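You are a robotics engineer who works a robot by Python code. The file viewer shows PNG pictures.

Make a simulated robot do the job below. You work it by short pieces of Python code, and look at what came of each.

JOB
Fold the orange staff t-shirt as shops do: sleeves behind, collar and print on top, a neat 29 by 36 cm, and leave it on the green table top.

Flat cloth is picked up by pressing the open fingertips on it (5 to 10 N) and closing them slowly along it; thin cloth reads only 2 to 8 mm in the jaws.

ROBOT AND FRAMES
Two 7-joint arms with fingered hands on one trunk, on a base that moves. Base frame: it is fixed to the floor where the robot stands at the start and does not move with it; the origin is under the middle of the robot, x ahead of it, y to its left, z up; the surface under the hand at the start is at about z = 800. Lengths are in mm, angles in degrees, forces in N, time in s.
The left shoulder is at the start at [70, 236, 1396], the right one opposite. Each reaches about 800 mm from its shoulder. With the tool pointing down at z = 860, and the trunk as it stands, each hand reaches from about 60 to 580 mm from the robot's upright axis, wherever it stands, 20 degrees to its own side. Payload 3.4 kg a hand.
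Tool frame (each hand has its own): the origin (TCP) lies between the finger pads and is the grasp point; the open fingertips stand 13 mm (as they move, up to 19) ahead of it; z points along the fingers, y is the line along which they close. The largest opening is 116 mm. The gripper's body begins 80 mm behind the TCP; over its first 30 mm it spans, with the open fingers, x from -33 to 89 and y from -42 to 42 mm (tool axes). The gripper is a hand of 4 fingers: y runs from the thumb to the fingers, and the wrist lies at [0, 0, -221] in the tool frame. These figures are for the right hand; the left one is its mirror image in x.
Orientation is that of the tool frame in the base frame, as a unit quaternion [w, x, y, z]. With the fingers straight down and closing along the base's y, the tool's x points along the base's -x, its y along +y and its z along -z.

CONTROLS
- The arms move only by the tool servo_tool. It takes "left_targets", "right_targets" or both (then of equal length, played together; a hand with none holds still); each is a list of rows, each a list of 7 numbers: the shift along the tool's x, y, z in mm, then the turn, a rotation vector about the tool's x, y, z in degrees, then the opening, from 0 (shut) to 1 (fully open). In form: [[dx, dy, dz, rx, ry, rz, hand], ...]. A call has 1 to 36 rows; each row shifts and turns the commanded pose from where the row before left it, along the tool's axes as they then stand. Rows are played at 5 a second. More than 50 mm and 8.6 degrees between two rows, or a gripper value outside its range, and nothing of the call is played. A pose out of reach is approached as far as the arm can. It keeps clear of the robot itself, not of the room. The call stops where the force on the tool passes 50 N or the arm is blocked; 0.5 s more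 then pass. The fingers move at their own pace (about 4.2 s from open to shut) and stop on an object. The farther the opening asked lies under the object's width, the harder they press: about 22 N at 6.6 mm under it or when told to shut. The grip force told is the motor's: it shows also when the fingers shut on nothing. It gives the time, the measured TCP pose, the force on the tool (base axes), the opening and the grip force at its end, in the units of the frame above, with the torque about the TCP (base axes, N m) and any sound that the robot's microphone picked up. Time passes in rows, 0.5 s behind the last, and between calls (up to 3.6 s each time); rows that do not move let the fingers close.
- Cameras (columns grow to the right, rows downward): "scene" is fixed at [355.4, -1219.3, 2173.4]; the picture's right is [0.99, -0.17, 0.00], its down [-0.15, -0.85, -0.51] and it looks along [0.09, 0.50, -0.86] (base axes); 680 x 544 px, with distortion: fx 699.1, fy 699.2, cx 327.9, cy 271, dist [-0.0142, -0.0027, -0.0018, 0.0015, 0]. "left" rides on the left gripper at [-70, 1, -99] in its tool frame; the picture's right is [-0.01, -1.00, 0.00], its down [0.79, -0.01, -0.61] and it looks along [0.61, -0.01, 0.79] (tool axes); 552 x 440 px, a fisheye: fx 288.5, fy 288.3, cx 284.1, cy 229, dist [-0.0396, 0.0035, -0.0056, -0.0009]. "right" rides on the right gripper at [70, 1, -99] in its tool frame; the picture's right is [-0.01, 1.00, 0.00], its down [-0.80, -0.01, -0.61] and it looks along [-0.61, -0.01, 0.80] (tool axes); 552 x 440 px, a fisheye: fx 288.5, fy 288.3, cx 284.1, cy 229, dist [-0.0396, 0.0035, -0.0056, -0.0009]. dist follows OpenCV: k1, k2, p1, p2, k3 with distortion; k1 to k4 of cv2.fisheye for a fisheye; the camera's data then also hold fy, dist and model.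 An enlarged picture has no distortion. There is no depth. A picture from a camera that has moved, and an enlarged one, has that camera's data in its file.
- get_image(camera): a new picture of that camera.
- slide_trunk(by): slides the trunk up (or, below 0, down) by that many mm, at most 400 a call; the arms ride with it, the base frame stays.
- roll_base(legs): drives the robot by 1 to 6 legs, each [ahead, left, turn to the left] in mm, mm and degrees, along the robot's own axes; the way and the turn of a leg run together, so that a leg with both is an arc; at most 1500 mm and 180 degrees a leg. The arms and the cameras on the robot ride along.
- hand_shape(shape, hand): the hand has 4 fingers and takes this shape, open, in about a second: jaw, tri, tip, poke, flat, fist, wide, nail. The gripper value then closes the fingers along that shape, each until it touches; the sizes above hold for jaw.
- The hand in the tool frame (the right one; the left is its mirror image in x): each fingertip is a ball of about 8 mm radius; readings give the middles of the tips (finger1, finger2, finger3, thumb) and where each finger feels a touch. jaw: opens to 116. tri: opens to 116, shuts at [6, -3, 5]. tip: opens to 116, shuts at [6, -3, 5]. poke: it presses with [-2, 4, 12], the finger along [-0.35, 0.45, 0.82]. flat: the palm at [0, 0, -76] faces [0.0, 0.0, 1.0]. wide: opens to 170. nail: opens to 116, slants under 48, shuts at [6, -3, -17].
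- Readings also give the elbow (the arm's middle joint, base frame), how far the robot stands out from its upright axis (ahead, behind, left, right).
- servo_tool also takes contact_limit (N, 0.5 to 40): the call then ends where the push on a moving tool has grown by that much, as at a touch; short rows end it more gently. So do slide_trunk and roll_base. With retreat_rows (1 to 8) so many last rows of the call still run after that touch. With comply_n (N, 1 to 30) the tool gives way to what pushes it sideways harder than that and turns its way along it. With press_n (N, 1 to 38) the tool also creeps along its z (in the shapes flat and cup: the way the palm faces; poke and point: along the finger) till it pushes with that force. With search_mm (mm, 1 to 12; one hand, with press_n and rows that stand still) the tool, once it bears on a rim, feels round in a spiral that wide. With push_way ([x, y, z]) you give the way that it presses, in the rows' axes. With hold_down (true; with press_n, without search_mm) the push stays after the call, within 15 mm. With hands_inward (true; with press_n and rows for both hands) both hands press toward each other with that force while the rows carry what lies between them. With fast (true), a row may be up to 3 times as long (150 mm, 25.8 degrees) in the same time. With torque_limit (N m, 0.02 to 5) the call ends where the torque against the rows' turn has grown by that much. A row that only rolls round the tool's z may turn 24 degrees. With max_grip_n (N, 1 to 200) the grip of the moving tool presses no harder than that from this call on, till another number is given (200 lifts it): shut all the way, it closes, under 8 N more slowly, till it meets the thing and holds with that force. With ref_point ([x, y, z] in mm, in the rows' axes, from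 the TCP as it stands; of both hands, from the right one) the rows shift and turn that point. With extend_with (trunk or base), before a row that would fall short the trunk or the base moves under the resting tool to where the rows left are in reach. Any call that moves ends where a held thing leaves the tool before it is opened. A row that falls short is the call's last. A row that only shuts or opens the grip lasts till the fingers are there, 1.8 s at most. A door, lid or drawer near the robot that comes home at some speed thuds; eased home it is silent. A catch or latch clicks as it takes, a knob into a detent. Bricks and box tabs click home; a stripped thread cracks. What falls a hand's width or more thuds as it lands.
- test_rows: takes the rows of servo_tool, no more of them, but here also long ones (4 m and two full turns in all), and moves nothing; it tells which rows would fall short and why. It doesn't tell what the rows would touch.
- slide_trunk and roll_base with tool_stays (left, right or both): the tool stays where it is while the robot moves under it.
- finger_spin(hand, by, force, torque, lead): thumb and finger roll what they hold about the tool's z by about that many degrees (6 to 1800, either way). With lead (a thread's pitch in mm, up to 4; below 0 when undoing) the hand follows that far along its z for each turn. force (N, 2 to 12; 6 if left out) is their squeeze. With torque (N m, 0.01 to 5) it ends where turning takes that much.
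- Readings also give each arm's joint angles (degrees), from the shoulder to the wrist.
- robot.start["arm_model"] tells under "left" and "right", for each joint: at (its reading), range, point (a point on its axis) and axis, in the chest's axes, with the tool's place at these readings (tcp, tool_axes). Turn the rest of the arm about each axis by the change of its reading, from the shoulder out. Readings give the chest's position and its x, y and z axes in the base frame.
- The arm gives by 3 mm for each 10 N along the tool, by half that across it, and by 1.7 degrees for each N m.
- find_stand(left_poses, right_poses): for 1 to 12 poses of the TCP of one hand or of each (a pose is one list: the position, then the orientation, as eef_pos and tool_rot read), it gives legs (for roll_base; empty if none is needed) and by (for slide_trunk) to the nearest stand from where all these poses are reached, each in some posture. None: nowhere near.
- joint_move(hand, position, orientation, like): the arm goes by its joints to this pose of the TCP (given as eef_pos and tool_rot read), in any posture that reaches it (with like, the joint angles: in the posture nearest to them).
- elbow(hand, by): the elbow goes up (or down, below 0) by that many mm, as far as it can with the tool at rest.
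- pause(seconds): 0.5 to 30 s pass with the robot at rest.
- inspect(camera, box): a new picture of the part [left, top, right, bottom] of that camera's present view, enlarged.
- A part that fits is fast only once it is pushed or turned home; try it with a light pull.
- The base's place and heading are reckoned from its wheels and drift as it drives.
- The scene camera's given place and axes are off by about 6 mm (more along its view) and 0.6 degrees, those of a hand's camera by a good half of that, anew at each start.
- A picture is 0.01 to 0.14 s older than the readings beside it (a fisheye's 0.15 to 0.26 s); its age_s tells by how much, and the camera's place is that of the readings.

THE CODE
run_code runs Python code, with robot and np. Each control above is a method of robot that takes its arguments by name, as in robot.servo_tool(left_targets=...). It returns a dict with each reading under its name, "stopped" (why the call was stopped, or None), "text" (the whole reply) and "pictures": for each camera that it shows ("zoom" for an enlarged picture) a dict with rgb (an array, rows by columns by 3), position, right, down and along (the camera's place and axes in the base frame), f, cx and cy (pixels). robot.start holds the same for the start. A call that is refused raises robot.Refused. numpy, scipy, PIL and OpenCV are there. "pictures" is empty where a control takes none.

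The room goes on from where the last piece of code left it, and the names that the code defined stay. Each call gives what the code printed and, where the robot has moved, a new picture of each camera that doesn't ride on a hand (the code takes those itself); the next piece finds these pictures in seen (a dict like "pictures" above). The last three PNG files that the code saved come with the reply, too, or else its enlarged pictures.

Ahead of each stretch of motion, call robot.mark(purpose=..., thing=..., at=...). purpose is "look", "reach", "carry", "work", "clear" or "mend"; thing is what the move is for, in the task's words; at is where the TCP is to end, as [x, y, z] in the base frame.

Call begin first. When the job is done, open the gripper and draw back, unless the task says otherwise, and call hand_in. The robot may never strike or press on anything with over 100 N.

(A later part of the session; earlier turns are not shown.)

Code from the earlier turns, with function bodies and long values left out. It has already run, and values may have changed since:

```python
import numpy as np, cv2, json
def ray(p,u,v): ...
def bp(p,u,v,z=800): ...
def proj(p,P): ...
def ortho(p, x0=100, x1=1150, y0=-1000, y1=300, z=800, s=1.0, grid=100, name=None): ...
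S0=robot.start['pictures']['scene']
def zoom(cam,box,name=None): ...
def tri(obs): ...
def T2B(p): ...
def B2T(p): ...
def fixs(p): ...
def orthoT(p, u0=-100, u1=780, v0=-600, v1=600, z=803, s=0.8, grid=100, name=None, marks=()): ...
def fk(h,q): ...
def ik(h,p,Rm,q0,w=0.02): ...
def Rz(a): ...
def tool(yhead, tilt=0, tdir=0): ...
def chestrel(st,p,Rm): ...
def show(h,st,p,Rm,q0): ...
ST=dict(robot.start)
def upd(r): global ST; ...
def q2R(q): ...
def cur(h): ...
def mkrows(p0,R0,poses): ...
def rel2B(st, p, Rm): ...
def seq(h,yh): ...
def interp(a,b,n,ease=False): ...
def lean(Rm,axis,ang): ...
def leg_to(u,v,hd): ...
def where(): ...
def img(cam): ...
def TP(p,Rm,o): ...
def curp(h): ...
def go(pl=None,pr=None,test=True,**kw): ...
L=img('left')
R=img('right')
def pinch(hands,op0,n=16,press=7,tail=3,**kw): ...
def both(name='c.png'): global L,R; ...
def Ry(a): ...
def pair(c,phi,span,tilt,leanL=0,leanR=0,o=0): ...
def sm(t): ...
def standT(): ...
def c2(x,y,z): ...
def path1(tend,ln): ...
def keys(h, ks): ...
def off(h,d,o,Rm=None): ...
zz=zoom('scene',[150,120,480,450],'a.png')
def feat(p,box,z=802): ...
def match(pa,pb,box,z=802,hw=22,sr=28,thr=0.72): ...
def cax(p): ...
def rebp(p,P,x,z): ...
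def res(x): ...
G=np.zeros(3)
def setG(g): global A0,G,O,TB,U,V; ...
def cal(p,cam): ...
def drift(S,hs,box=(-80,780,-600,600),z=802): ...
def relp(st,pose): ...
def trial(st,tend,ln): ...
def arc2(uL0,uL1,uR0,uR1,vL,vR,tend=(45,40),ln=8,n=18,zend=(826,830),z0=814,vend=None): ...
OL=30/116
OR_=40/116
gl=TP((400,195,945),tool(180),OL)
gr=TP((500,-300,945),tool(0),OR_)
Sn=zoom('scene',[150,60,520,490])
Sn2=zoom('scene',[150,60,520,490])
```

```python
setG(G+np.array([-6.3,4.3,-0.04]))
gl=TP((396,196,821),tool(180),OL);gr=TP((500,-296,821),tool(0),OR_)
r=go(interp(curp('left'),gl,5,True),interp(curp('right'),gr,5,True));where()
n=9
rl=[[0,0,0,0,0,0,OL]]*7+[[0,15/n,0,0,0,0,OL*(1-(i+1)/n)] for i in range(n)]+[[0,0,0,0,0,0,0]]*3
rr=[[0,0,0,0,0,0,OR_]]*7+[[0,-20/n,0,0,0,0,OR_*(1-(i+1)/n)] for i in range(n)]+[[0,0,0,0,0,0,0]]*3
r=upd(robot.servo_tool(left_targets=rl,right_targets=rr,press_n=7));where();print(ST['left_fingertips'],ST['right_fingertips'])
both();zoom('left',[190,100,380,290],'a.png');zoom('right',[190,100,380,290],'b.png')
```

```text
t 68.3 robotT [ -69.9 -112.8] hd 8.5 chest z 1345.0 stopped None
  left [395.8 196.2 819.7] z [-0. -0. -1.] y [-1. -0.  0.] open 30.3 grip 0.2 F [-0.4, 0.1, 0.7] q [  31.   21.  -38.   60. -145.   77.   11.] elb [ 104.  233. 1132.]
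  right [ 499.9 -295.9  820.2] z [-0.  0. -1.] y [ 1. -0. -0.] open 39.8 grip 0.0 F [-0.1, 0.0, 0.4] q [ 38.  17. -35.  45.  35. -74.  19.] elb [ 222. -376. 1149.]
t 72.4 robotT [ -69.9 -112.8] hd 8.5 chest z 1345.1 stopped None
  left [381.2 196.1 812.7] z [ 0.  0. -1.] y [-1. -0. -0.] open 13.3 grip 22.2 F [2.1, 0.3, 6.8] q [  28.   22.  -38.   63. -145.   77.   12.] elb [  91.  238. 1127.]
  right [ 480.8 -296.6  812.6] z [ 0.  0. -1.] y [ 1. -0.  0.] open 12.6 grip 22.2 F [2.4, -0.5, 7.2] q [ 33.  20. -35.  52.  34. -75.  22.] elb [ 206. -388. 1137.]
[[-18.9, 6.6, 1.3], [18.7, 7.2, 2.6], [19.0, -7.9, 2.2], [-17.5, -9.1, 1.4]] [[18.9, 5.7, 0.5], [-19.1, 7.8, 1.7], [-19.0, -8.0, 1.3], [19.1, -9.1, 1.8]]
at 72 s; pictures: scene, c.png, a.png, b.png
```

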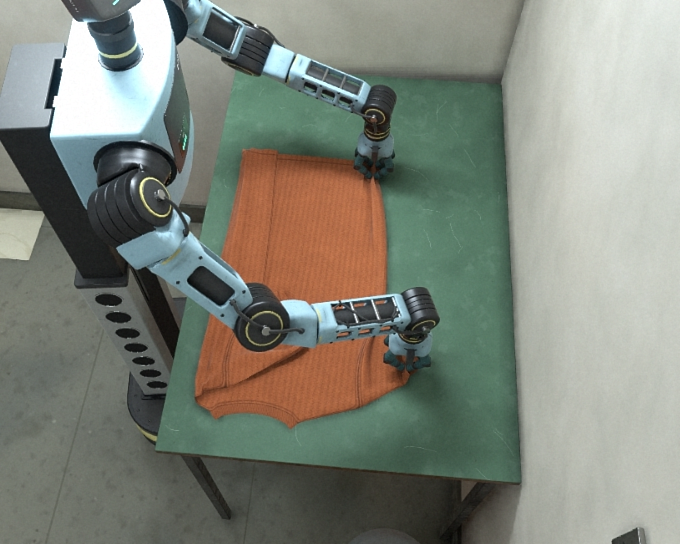

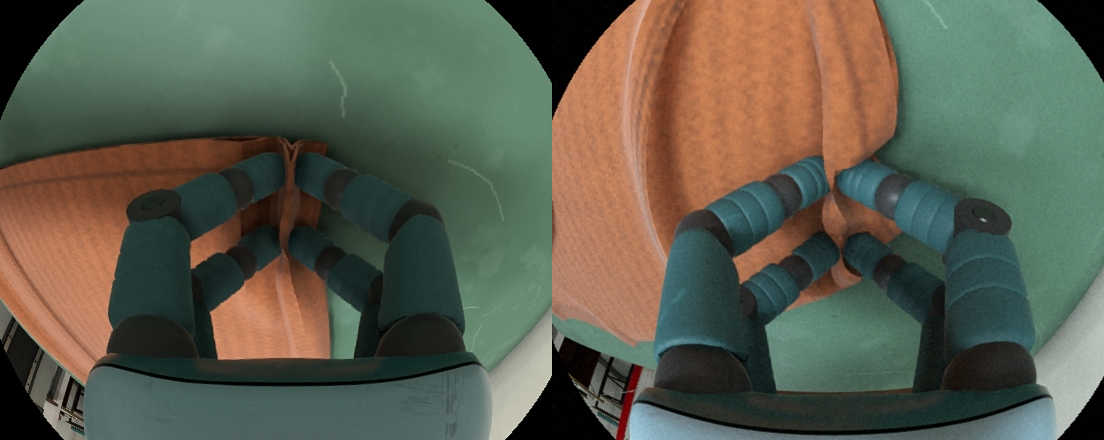

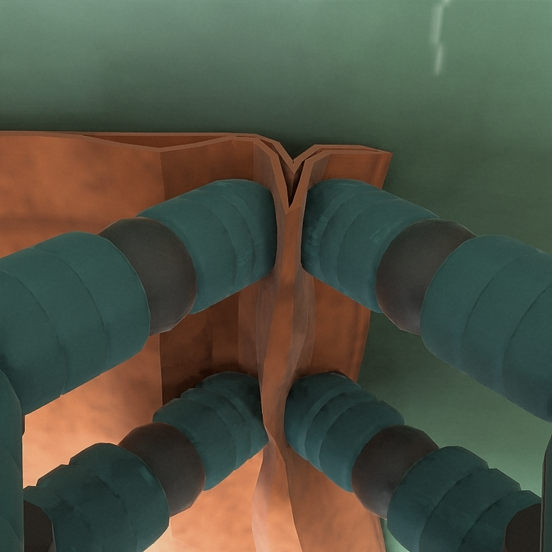

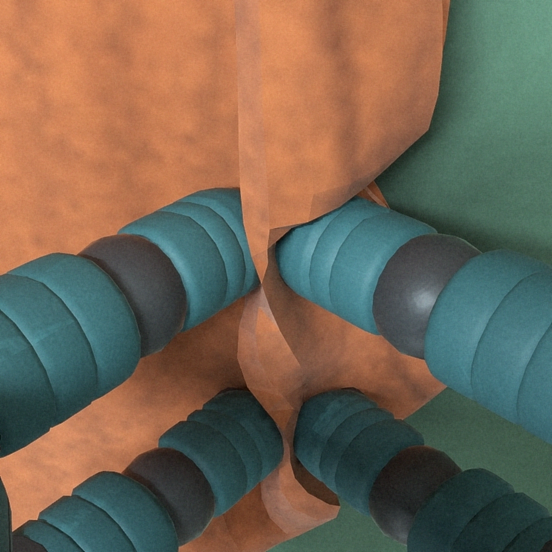

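```python
zz2=zoom('scene',[150,120,480,450]);orthoT(cal(zz2,'scene'),u0=-60,u1=650,v0=-560,v1=320,s=1.2,grid=50,name='o.png',z=804)
def omask(p,box=(-60,650,-560,420),z=804):
    im=orthoT(p,*box,z=z,s=1.0,grid=0).astype(float)
    return (im[...,0]>im[...,1]*1.18)&(im[...,0]>im[...,2]*1.4)&(im[...,0]>50)
def edges(p,vs,box=(-60,650,-560,420),z=804):
    m=omask(p,box,z);out=[]
    for v in vs:
        c=np.where(m[:,int(box[3]-v)])[0];c=c[c<box[1]+6]
        out.append((v,box[1]-int(c.max()),box[1]-int(c.min())) if len(c) else (v,None,None))
    return out
vs=[220,200,150,100,50,0,-50,-100,-150,-200,-250,-300,-350,-380,-400,-420]
print(edges(cal(zz,'scene'),vs));print(edges(cal(zz2,'scene'),vs))
```

```text
[(220, 39, 427), (200, 42, 427), (150, 45, 427), (100, 47, 426), (50, 47, 426), (0, 47, 426), (-50, 45, 425), (-100, 43, 425), (-150, 44, 425), (-200, 46, 490), (-250, 45, 521), (-300, 42, 552), (-350, 41, 497), (-380, 40, 448), (-400, 43, 412), (-420, 46, 373)]
[(220, 52, 384), (200, 54, 396), (150, 56, 401), (100, 56, 411), (50, 56, 419), (0, 54, 424), (-50, 52, 428), (-100, 71, 430), (-150, 163, 410), (-200, None, None), (-250, 51, 473), (-300, 48, 499), (-350, 47, 483), (-380, 47, 438), (-400, 51, 408), (-420, 54, 367)]
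at 72 s; pictures: o.png
```

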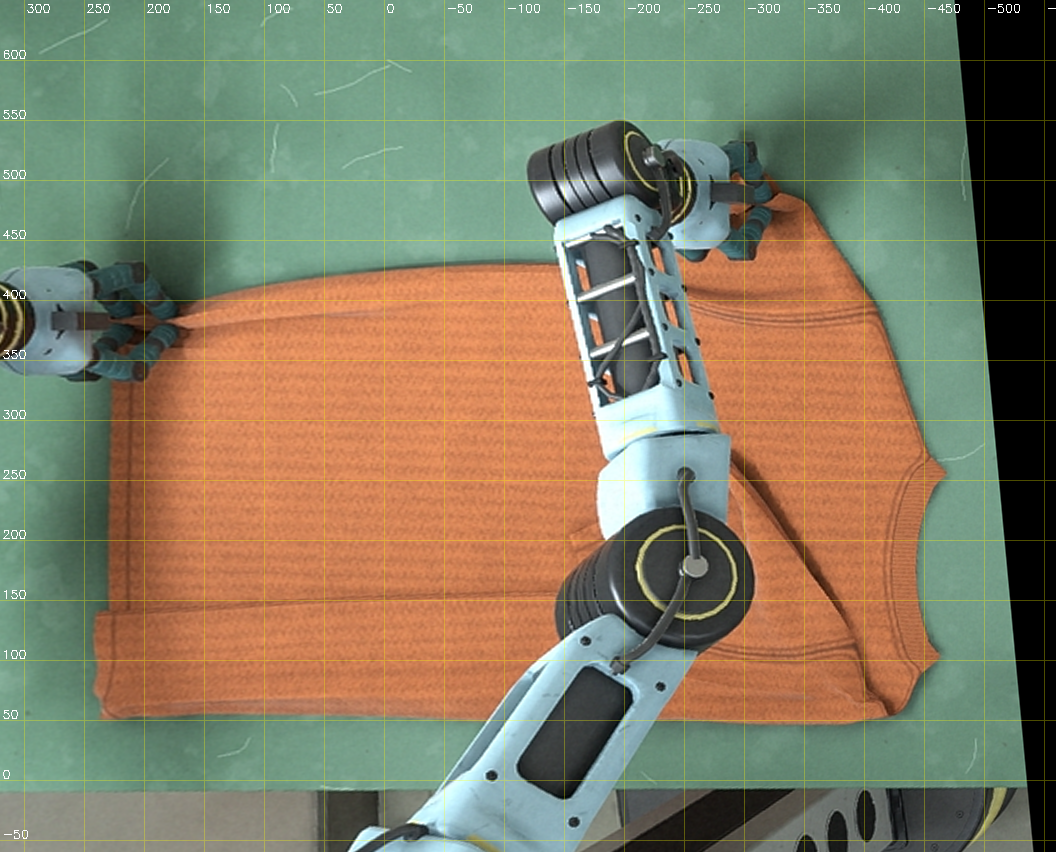

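```python
pl,pr=arc2(381,286,481,182,196,-296.5,(45,38),8,n=22,zend=(827,840),z0=815)
robot.mark(purpose='work',thing='orange t-shirt, second side and sleeve folded onto the back',at=[float(x) for x in pr[-1][0]])
r=go(pl,pr);where()
both();zz2=zoom('scene',[150,120,480,450],'a.png');orthoT(cal(zz2,'scene'),u0=-60,u1=500,v0=-560,v1=320,s=1.2,grid=50,name='o.png',z=808)
print(edges(cal(zz2,'scene'),vs,z=808))
```

```text
t 78.2 robotT [ -69.9 -112.8] hd 8.5 chest z 1344.5 stopped None
  left [285.  196.3 824.8] z [ 0.7  -0.14 -0.7 ] y [-0.71 -0.   -0.71] open 12.6 grip 21.6 F [-0.5, -0.9, 0.7] q [ -25.   38.  -18.  101. -160.   20.   16.] elb [-128.  280. 1133.]
  right [ 181.3 -297.5  837.6] z [ 0.61 -0.   -0.79] y [0.79 0.01 0.61] open 10.9 grip 22.0 F [-0.7, 0.8, -0.5] q [-43.  44. -38. 121. -44. -54.  88.] elb [ -63. -531. 1176.]
[(220, 52, 336), (200, 55, 337), (150, 57, 338), (100, 57, 337), (50, 57, 336), (0, 55, 335), (-50, 53, 334), (-100, 51, 332), (-150, 51, 330), (-200, 95, 328), (-250, 138, 326), (-300, 49, 325), (-350, 49, 323), (-380, 48, 321), (-400, 51, 320), (-420, 54, 318)]
at 79 s; pictures: scene, c.png, a.png, o.png
```

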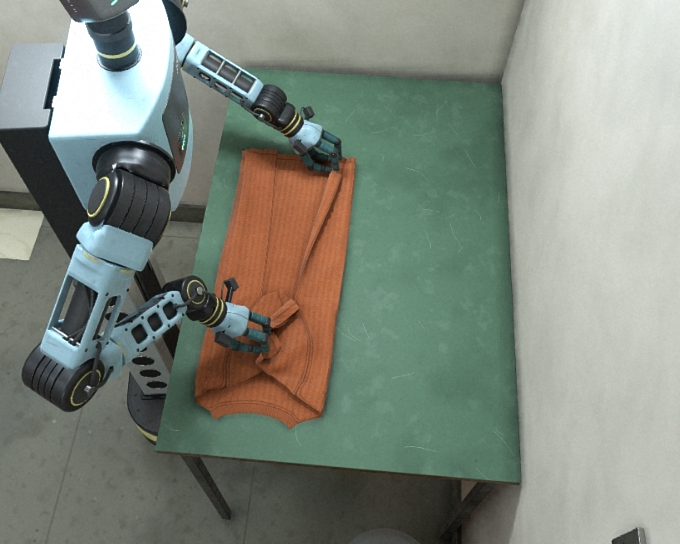

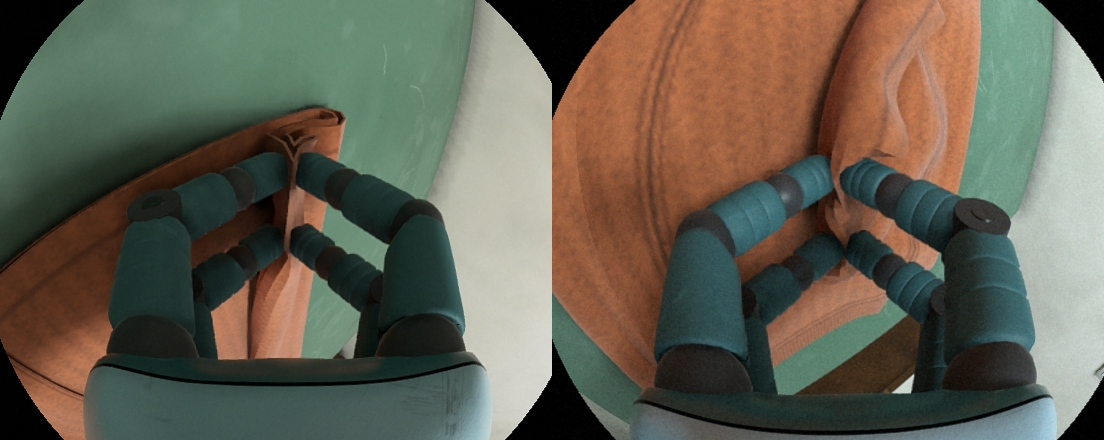

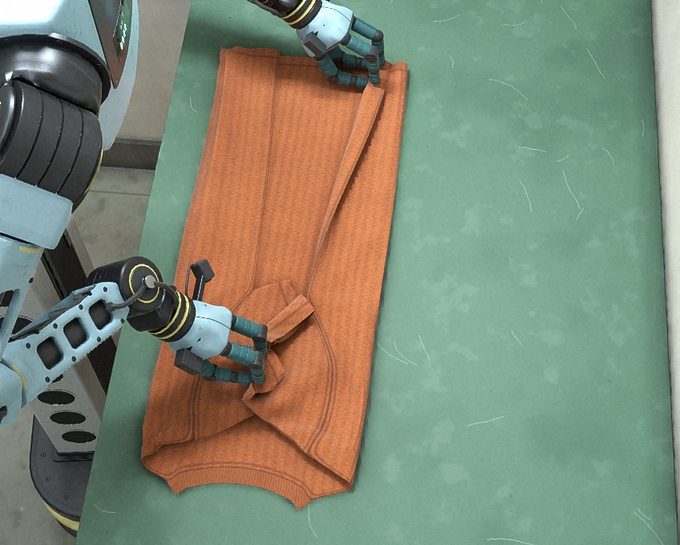

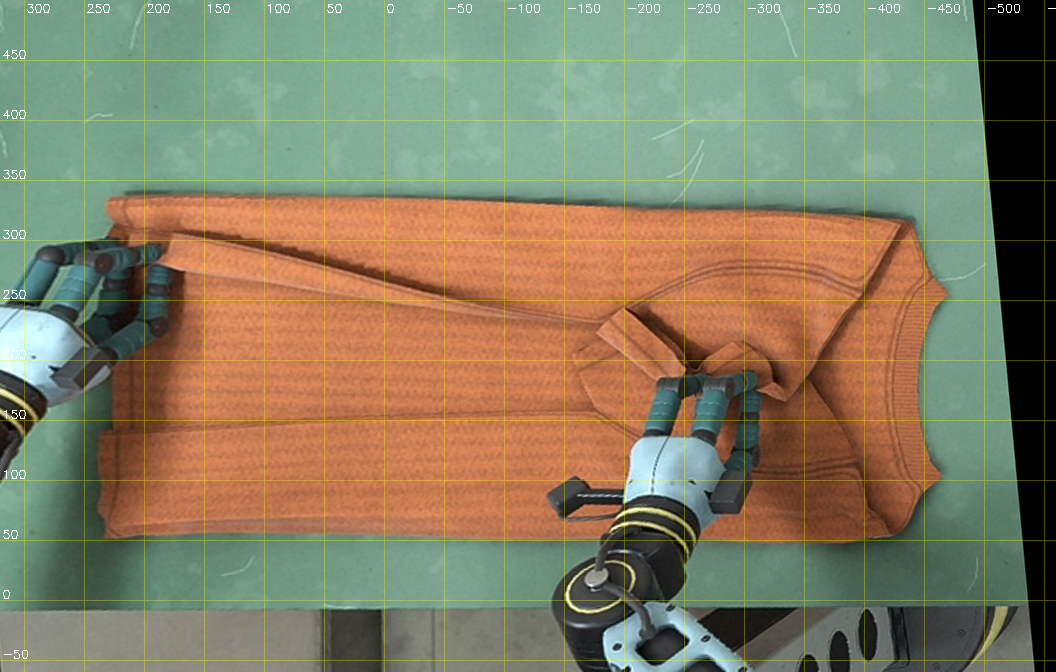

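```python
r=go(interp((*cur('left'),0),off('left',(6,0,0),0),5,True),interp((*cur('right'),0),off('right',(21,0,-5),0),5,True));where()
zz2=zoom('scene',[150,120,480,450],'a.png')
print([(v,a,b,b-a) for v,a,b in edges(cal(zz2,'scene'),vs,z=808)])
```

```text
t 82.2 robotT [ -69.9 -112.8] hd 8.5 chest z 1345.2 stopped None
  left [291.1 196.1 824.3] z [ 0.7  -0.14 -0.7 ] y [-0.71 -0.   -0.7 ] open 12.6 grip 21.9 F [-0.9, -0.9, 0.3] q [ -25.   33.  -14.  100. -153.   22.    5.] elb [-130.  262. 1123.]
  right [ 202.4 -297.9  833.1] z [ 0.61 -0.   -0.79] y [0.79 0.01 0.61] open 10.9 grip 22.5 F [-0.5, 0.9, -0.8] q [-39.  44. -38. 120. -40. -53.  86.] elb [ -54. -528. 1168.]
[(220, 52, 339, 287), (200, 55, 340, 285), (150, 57, 340, 283), (100, 57, 338, 281), (50, 56, 336, 280), (0, 55, 336, 281), (-50, 53, 334, 281), (-100, 51, 333, 282), (-150, 51, 331, 280), (-200, 99, 328, 229), (-250, 162, 326, 164), (-300, 49, 325, 276), (-350, 49, 323, 274), (-380, 48, 321, 273), (-400, 51, 320, 269), (-420, 54, 318, 264)]
at 82 s; pictures: scene, a.png
```

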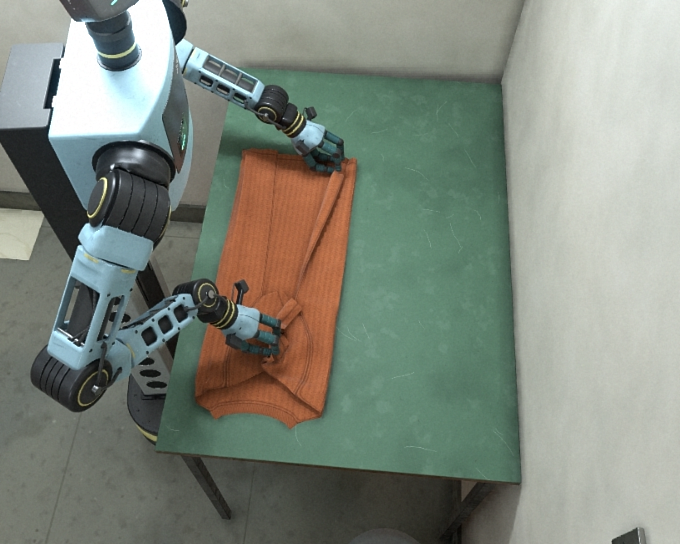

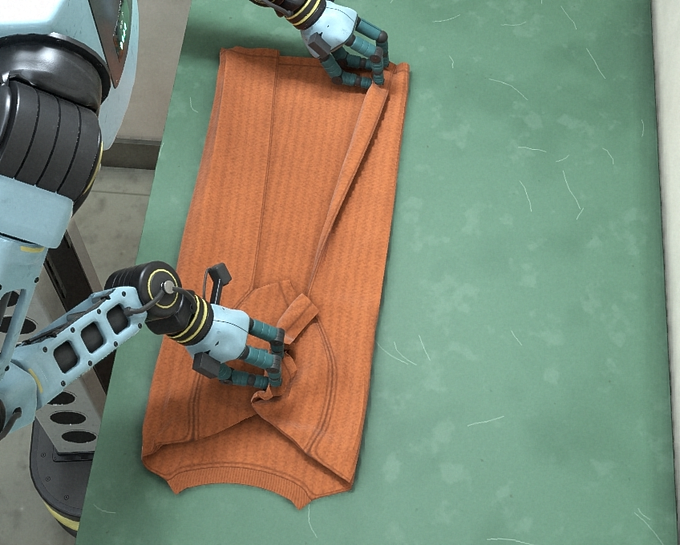

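```python
robot.mark(purpose='mend',thing='orange t-shirt, second crease widened at the shoulder',at=[float(x) for x in T2B((204,-298,836))])
pr=[]
n=9
for i in range(1,n+1):
    t=sm(i/n);a=np.radians(167+(82-167)*t);rr=134+6*t
    pr.append(TP((333+rr*np.cos(a),-299,803+rr*np.sin(a)),tool(0,38-26*t,0),0))
n=12
for i in range(1,n+1):
    t=sm(i/n);a=np.radians(82+(166-82)*t);rr=140-7*t-8*np.sin(np.pi*t)
    pr.append(TP((333+rr*np.cos(a),-299,803+rr*np.sin(a)),tool(0,12+26*t**1.5,0),0))
r=go(None,pr);where()
zz2=zoom('scene',[150,120,480,450],'a.png')
print([(v,a,b,b-a) for v,a,b in edges(cal(zz2,'scene'),vs,z=808)])
```

```text
t 86.7 robotT [ -69.9 -112.8] hd 8.5 chest z 1344.9 stopped None
  left [291.2 196.1 824.3] z [ 0.7  -0.14 -0.7 ] y [-0.71 -0.   -0.71] open 12.6 grip 21.8 F [-0.9, -0.9, 0.1] q [ -25.   33.  -14.  100. -153.   22.    5.] elb [-130.  262. 1123.]
  right [ 204.  -298.7  835.6] z [ 0.61  0.   -0.79] y [ 0.79 -0.    0.61] open 10.9 grip 21.4 F [0.0, 0.5, -0.7] q [-40.  44. -37. 120. -40. -53.  86.] elb [ -55. -529. 1169.]
[(220, 52, 340, 288), (200, 55, 341, 286), (150, 57, 340, 283), (100, 57, 339, 282), (50, 57, 339, 282), (0, 55, 338, 283), (-50, 53, 338, 285), (-100, 51, 337, 286), (-150, 51, 337, 286), (-200, 101, 337, 236), (-250, 163, 336, 173), (-300, 49, 335, 286), (-350, 49, 333, 284), (-380, 48, 332, 284), (-400, 51, 328, 277), (-420, 54, 327, 273)]
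at 87 s; pictures: scene, a.png
```

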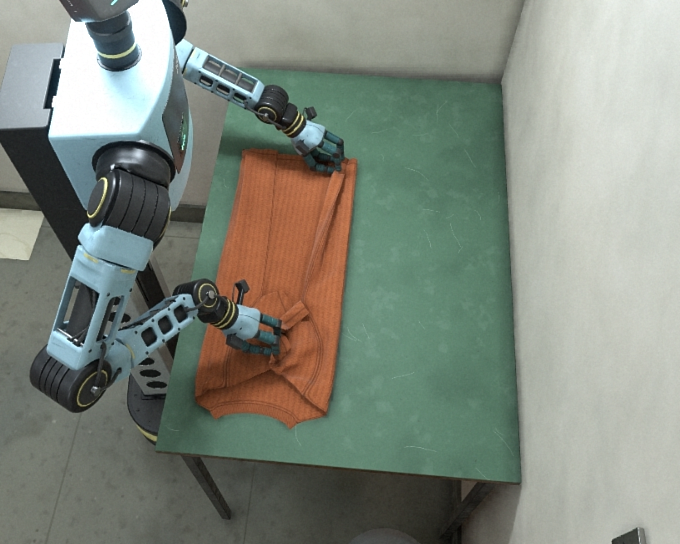

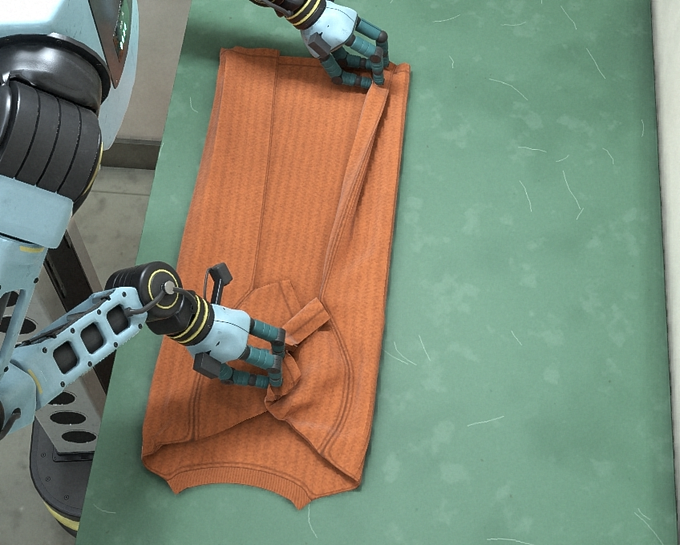

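```python
robot.mark(purpose='clear',thing='orange t-shirt, second side',at=[float(x) for x in off('right',(-55,0,65),45)[0]])
pp={}
for h,dz in (('left',15),('right',14)):
    p0,R0=cur(h);a=off(h,(-4,0,dz),42);b=off(h,(-48,0,dz+5),42);c=off(h,(-55,0,70),42)
    pp[h]=interp((p0,R0,0.08),a,7)+interp(a,b,4)+interp(b,c,3)
r=go(pp['left'],pp['right']);where()
both();zz2=zoom('scene',[150,120,480,450],'a.png');orthoT(cal(zz2,'scene'),u0=-60,u1=500,v0=-560,v1=320,s=1.2,grid=50,name='o.png',z=808)
print([(v,a,b,b-a) for v,a,b in edges(cal(zz2,'scene'),vs,z=808) if a])
```

```text
t 90.0 robotT [ -69.9 -112.8] hd 8.5 chest z 1344.4 stopped None
  left [235.3 196.1 894.5] z [ 0.7  -0.14 -0.7 ] y [-0.71 -0.   -0.7 ] open 40.8 grip 0.1 F [-0.5, -0.9, 0.0] q [ -46.   30.    2.  122. -149.   29.   -3.] elb [-204.  246. 1159.]
  right [ 149.  -298.8  904.6] z [ 0.62  0.   -0.79] y [ 0.79 -0.    0.62] open 42.8 grip 0.1 F [0.3, 0.9, -1.2] q [-51.  54. -40. 136. -49. -64.  92.] elb [ -58. -562. 1216.]
[(220, 52, 337, 285), (200, 54, 338, 284), (150, 57, 339, 282), (100, 57, 339, 282), (50, 56, 340, 284), (0, 55, 338, 283), (-50, 53, 338, 285), (-100, 51, 337, 286), (-150, 51, 337, 286), (-200, 149, 337, 188), (-250, 62, 336, 274), (-300, 49, 334, 285), (-350, 48, 333, 285), (-380, 48, 332, 284), (-400, 51, 328, 277), (-420, 54, 327, 273)]
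at 90 s; pictures: scene, c.png, a.png, o.png
```

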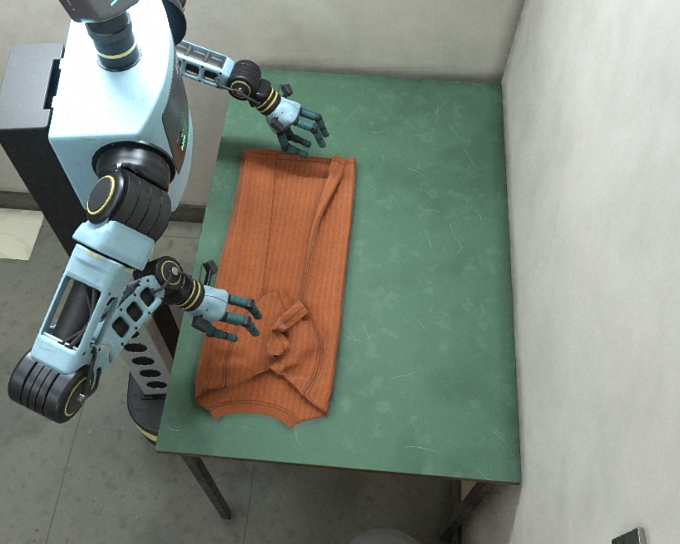

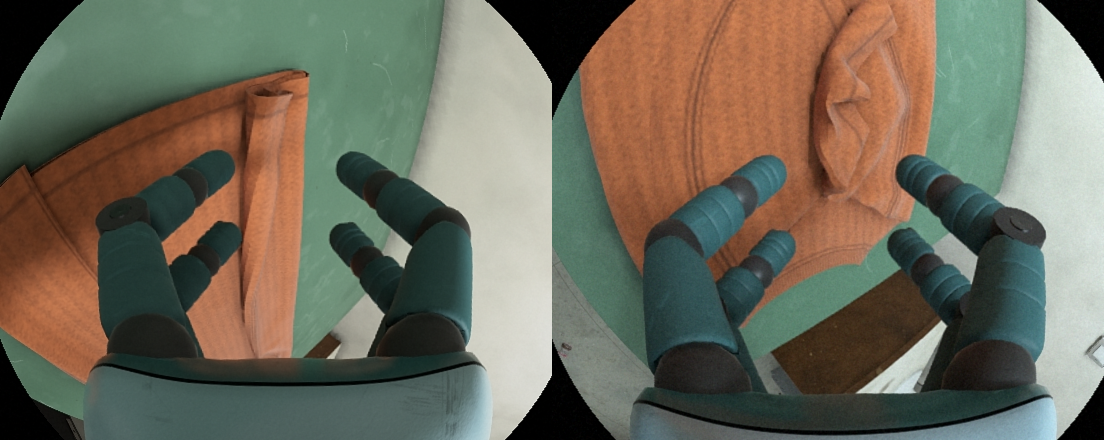

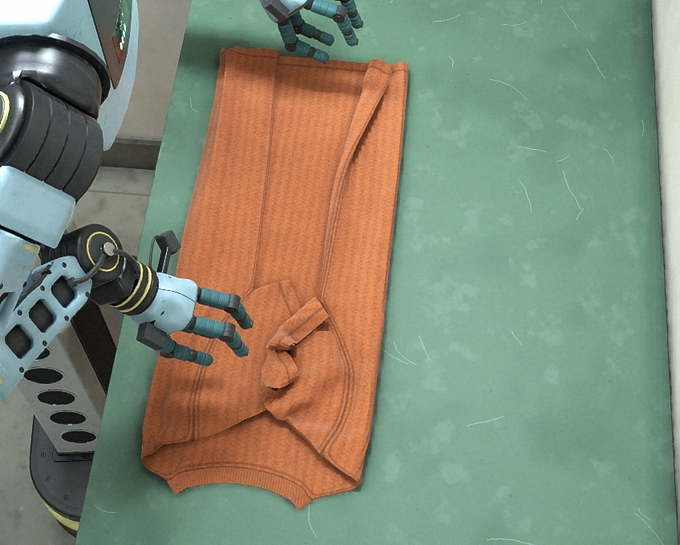

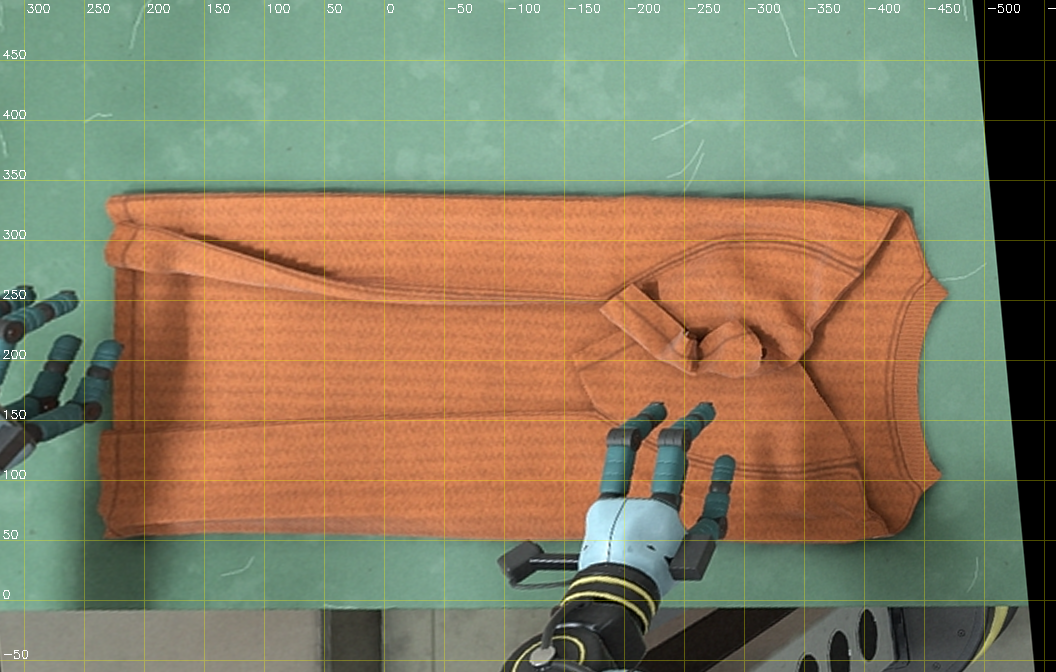

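```python
za=zoom('scene',[245,280,345,380],'a.png');zb=zoom('right',[230,0,400,240],'b.png');zc_=zoom('left',[200,50,350,200],'c.png')
for n,p,q in (('zb',zb,R),('zc',zc_,L),('za',za,S0)): print(n,p['along'],q['along'],p['f'],p['cx'],p['cy'])
```

```text
zb [ 0.3152 -0.709  -0.6308] [ 0.3152 -0.709  -0.6308] 453.2 198.9 533.5
zc [ 0.2998 -0.8154 -0.4952] [ 0.2998 -0.8154 -0.4952] 836.0 310.0 636.4
za [ 0.0867  0.5025 -0.8602] [ 0.0867  0.5025 -0.8602] 3804.3 519.3 -49.3
at 90 s; pictures: a.png, b.png, c.png
```

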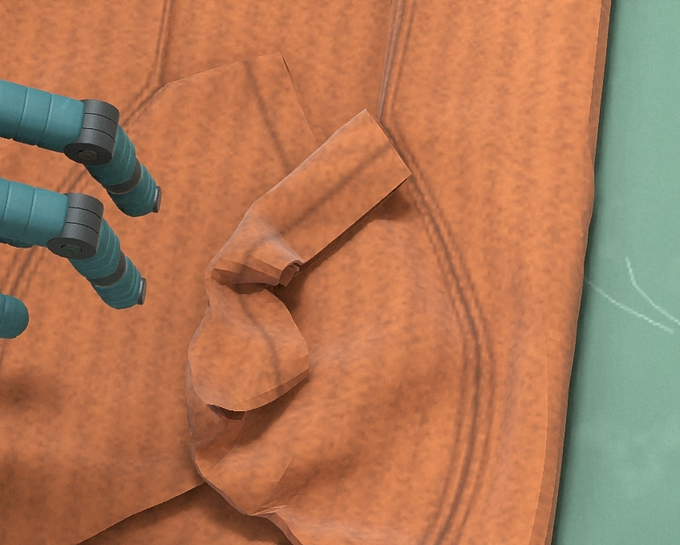

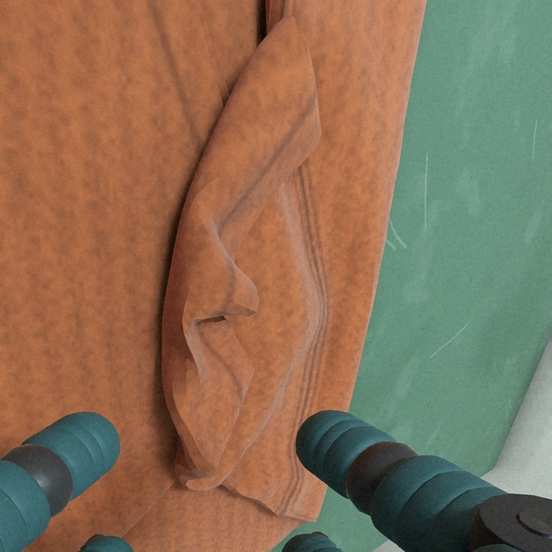

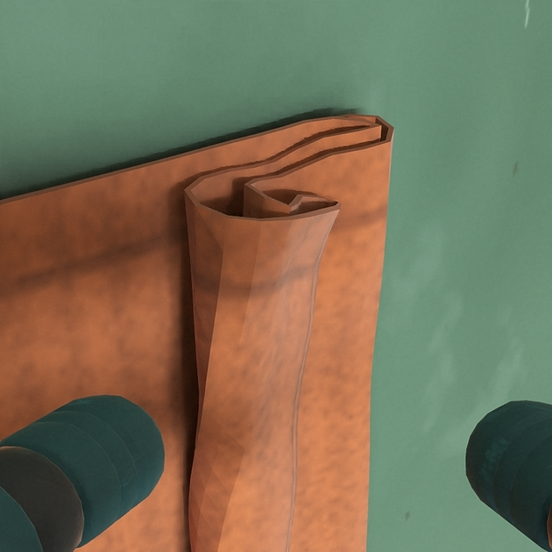

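```python
cza,czb,czc=cal(za,'scene'),cal(zb,'right'),cal(zc_,'left')
for n,a,b in (('cuff low corner',(410,177),(321,135)),('armpit side',(366,110),(292,19)),('kink',(302,265),(255,305)),('tip',(308,368),(250,385)),('tip2',(240,411),(226,440)),('mid',(207,275),(186,310))):
    X,e=tri([(cza,*a),(czb,*b)]);print(n,B2T(X).round(),e)
zd=zoom('scene',[305,140,375,230],'a.png');czd=cal(zd,'scene')
```

```text
cuff low corner [ 266. -217.  828.] [1.1, 1.1]
armpit side [ 245. -190.  829.] [0.8, 0.8]
kink [ 228. -267.  838.] [1.6, 1.6]
tip [ 235. -304.  829.] [0.0, 0.0]
tip2 [ 214. -325.  835.] [2.4, 2.4]
mid [ 194. -268.  834.] [3.1, 3.1]
at 90 s; pictures: a.png
```

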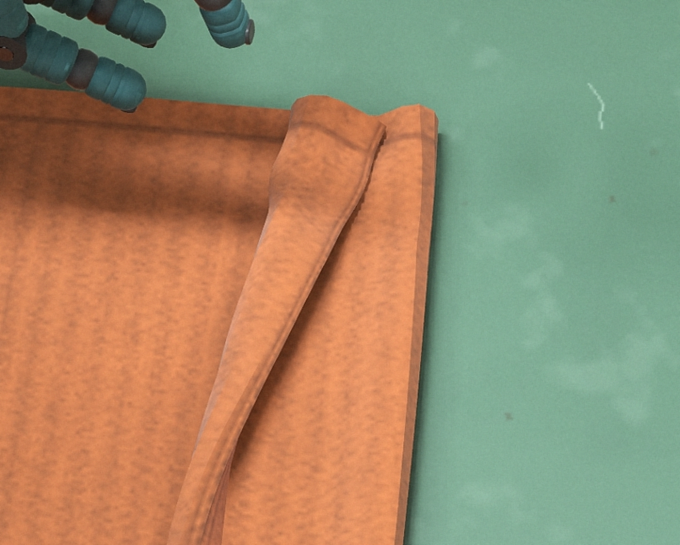

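```python
for n,a,b in (('free corner',(384,124),(339,207)),('top',(325,96),(240,222)),('fold',(290,108),(187,195)),('crease',(430,108),(392,128))):
    X,e=tri([(czd,*a),(czc,*b)]);print(n,B2T(X).round(),e)
def brushpath(yR):
    oL,oR=40/116,60/116
    a=TP((345,187,862),tool(90),oL);b=TP((341,187,823),tool(90),oL);c=TP((250,187,821),tool(90),oL);d=TP((232,187,865),tool(90),oL)
    pl=interp(curp('left'),a,17,True)+interp(a,b,3,True)+interp(b,c,10)+interp(c,d,3)
    a=TP((292,-272,870),tool(yR),oR);b=TP((288,-272,831),tool(yR),oR);c=TP((148,-272,832),tool(yR),oR);d=TP((130,-272,880),tool(yR),oR)
    pr=interp(curp('right'),a,17,True)+interp(a,b,3,True)+interp(b,c,10)+interp(c,d,3)
    return pl,pr
for yR in (90,-90):
    pl,pr=brushpath(yR)
    print(yR,np.abs(np.linalg.norm(np.array(mkrows(*cur('right'),pr))[:,3:6],axis=1)).max(),np.abs(np.linalg.norm(np.array(mkrows(*cur('left'),pl))[:,3:6],axis=1)).max())
    print(robot.test_rows(left_targets=mkrows(*cur('left'),pl),right_targets=mkrows(*cur('right'),pr))['text'])
# stands for the last fold
for st in [(-130,-60,-45,1300),(-130,-120,-45,1300),(-160,-60,-55,1300),(-130,-60,-30,1300)]:
    for nm,v,tl in (('pinch',-420,0),):
        show('left',st,(300,v,813),tool(90),[30,22,-38,63,-145,77,-60])
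        show('right',st,(80,v,813),tool(90),[33,20,-35,52,34,-75,-100])
        show('right',st,(80,v,813),tool(-90),[33,20,-35,52,34,-75,60])
```

```text
free corner [318. 212. 820.] [1.1, 1.1]
top [290. 218. 823.] [2.8, 2.8]
fold [279. 221. 814.] [1.6, 1.6]
crease [336. 224. 818.] [1.5, 1.5]
90 8.48562316030431 8.437920023611582
every row is in reach
left fingertips at the last pose, as now bent (base frame): [[522.0, -121.0, 860.0], [486.0, -111.0, 860.0], [471.0, -167.0, 860.0], [506.0, -177.0, 860.0]]
right fingertips at the last pose, as now bent (base frame): [[268.0, -529.0, 876.0], [305.0, -538.0, 876.0], [290.0, -594.0, 876.0], [254.0, -585.0, 875.0]]
-90 8.460665066963568 8.437920023611582
every row is in reach
left fingertips at the last pose, as now bent (base frame): [[522.0, -121.0, 860.0], [486.0, -111.0, 860.0], [471.0, -167.0, 860.0], [506.0, -177.0, 860.0]]
right fingertips at the last pose, as now bent (base frame): [[290.0, -595.0, 876.0], [254.0, -585.0, 876.0], [268.0, -529.0, 876.0], [305.0, -538.0, 875.0]]
left (-130, -60, -45, 1300) [ 300 -420  813] rel [ 559.   49. -487.] q [  57.  -14.  -52.   12. -141.   66.  -20.] err 7.2 elbowT [ 186. -162. 1175.]
right (-130, -60, -45, 1300) [  80 -420  813] rel [ 403. -106. -487.] q [ 20.  20. -48.  91.  28. -90. -91.] err 0.0 elbowT [-223. -402. 1060.]
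right (-130, -60, -45, 1300) [  80 -420  813] rel [ 403. -106. -487.] q [ 17.  17. -43.  90.  24. -92.  86.] err 0.0 elbowT [-222. -386. 1051.]
left (-130, -120, -45, 1300) [ 300 -420  813] rel [ 516.   92. -487.] q [  37.    1.  -38.   53. -157.   84.  -16.] err 0.0 elbowT [ 207. -136. 1094.]
right (-130, -120, -45, 1300) [  80 -420  813] rel [ 361.  -64. -487.] q [ 16.  17. -52.  95.  24. -92. -84.] err 0.0 elbowT [-224. -441. 1049.]
right (-130, -120, -45, 1300) [  80 -420  813] rel [ 361.  -64. -487.] q [ 13.  14. -47.  95.  19. -94.  92.] err 0.0 elbowT [-225. -421. 1041.]
left (-160, -60, -55, 1300) [ 300 -420  813] rel [ 559.  170. -487.] q [  45.    5.  -35.   39. -153.   78.  -18.] err 0.0 elbowT [ 199. -146. 1122.]
right (-160, -60, -55, 1300) [  80 -420  813] rel [ 433.  -10. -487.] q [ 30.   3. -54.  71.  26. -88. -97.] err 0.0 elbowT [-218. -370. 1073.]
right (-160, -60, -55, 1300) [  80 -420  813] rel [ 433.  -10. -487.] q [ 28.   1. -50.  70.  22. -89.  80.] err 0.0 elbowT [-217. -359. 1068.]
left (-130, -60, -30, 1300) [ 300 -420  813] rel [ 552.  -97. -487.] q [  59.  -21.  -89.   18. -112.   57.  -16.] err 49.2 elbowT [ 168. -100. 1175.]
right (-130, -60, -30, 1300) [  80 -420  813] rel [ 362. -207. -487.] q [  6.  36. -36. 105.  32. -87. -82.] err 0.0 elbowT [-221. -445. 1072.]
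right (-130, -60, -30, 1300) [  80 -420  813] rel [ 362. -207. -487.] q [  2.  30. -29. 105.  27. -90.  93.] err 0.0 elbowT [-224. -420. 1058.]
at 90 s; pictures: scene
```

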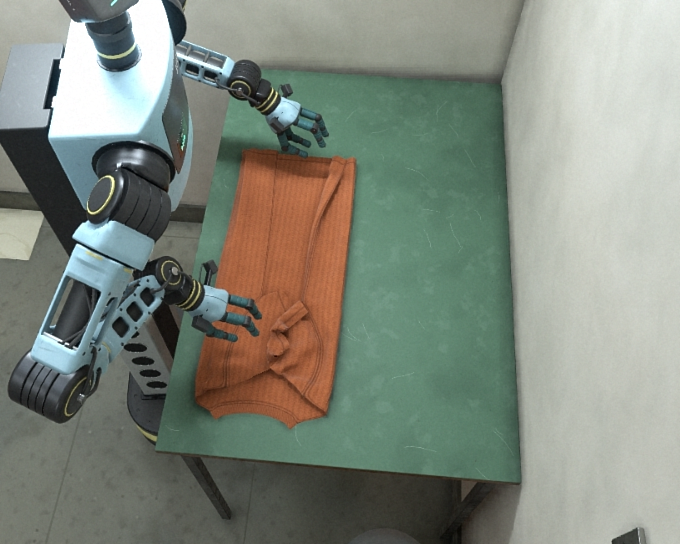

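```python
oL,oR=40/116,60/116
def ball(u,v,z,o,yh=90): return TP((u+16,v,z+11.2),tool(yh,20,0),o)
a=ball(335,177,855,oL);b=ball(332,177,823,oL);b2=ball(300,177,819,oL);c=ball(232,177,817,oL);d=ball(222,177,870,oL)
pl=interp(curp('left'),a,17,True)+interp(a,b,3,True)+interp(b,b2,4)+interp(b2,c,8)+interp(c,d,3)
a=ball(277,-272,862,oR);b=ball(273,-272,828,oR);c=ball(128,-272,828,oR);d=ball(112,-272,885,oR)
pr=interp(curp('right'),a,17,True)+interp(a,b,3,True)+interp(b,c,12)+interp(c,d,3)
robot.mark(purpose='mend',thing='orange t-shirt, turned-back hem edge and sleeve tip brushed flat',at=[float(x) for x in pr[-1][0]])
r=go(pl,pr);where()
both();zz2=zoom('scene',[150,120,480,450],'a.png');orthoT(cal(zz2,'scene'),u0=-60,u1=500,v0=-560,v1=320,s=1.2,grid=50,name='o.png',z=808)
print([(v,a,b,b-a) for v,a,b in edges(cal(zz2,'scene'),vs,z=808) if a])
```

```text
t 98.4 robotT [ -69.9 -112.8] hd 8.5 chest z 1344.7 stopped None
  left [238.6 177.4 881.2] z [ 0.34  0.   -0.94] y [0. 1. 0.] open 39.8 grip 0.2 F [-0.2, -0.3, -0.2] q [  -8.   59.  -38.  123. -158.   61.  -44.] elb [ -68.  352. 1186.]
  right [ 127.  -271.7  895.3] z [ 0.34 -0.   -0.94] y [ 0.  1. -0.] open 58.8 grip 0.1 F [-0.1, 0.1, -0.7] q [-20.  59. -64. 140. -17. -78.  -1.] elb [  25. -563. 1188.]
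[(220, 50, 303, 253), (200, 52, 304, 252), (150, 53, 313, 260), (100, 54, 320, 266), (50, 55, 326, 271), (0, 54, 329, 275), (-50, 53, 332, 279), (-100, 51, 333, 282), (-150, 118, 334, 216), (-200, 100, 335, 235), (-250, 69, 335, 266), (-300, 49, 334, 285), (-350, 48, 334, 286), (-380, 48, 332, 284), (-400, 51, 328, 277), (-420, 54, 327, 273)]
at 98 s; pictures: scene, c.png, a.png, o.png
```

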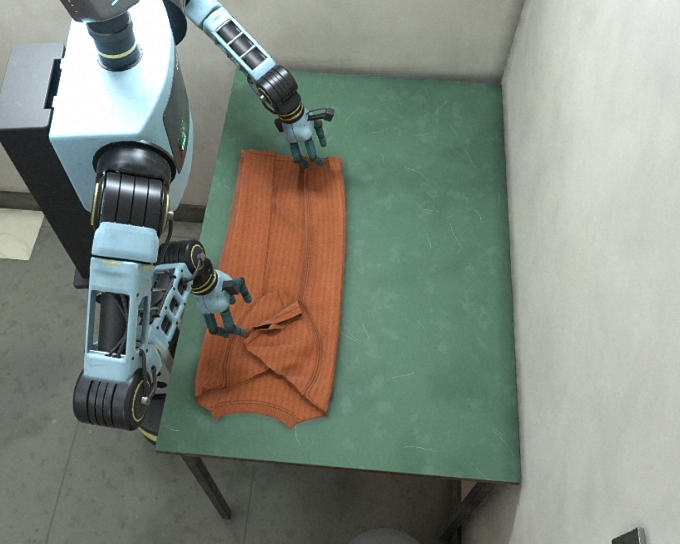

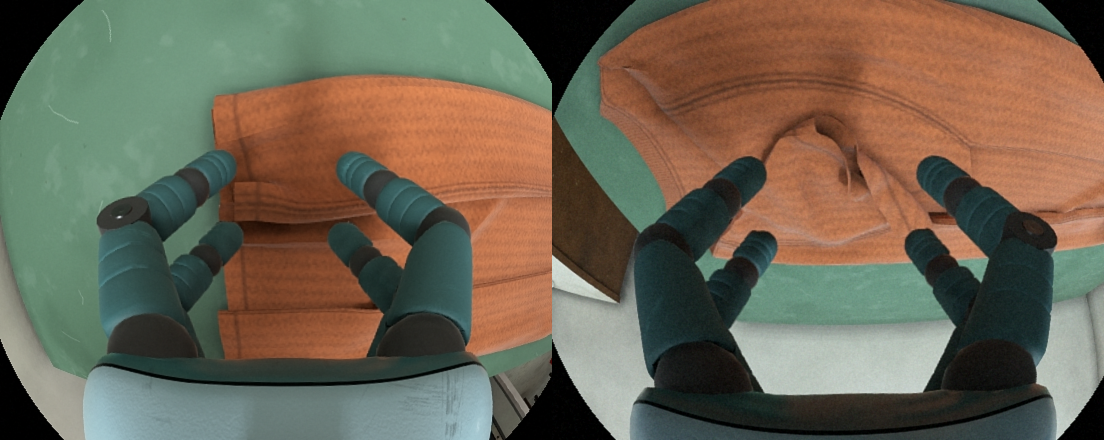

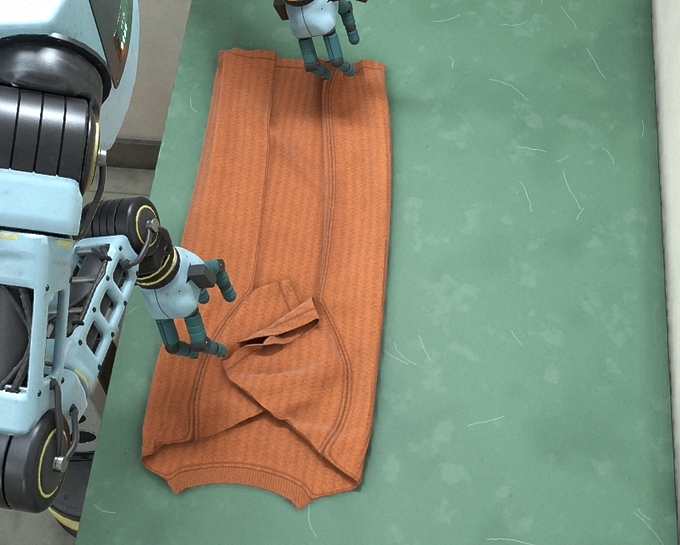

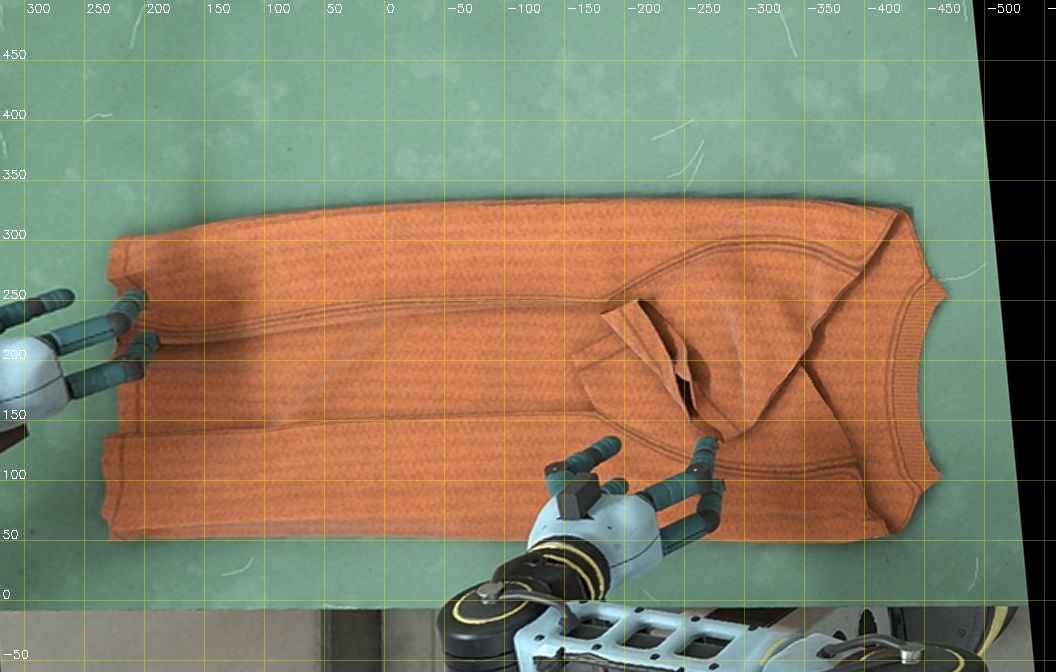

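```python
za=zoom('scene',[245,130,365,250],'a.png');zb=zoom('left',[170,50,430,370],'b.png');zc_=zoom('scene',[225,275,345,395],'c.png')
```

```text
at 98 s; pictures: a.png, b.png, c.png
```

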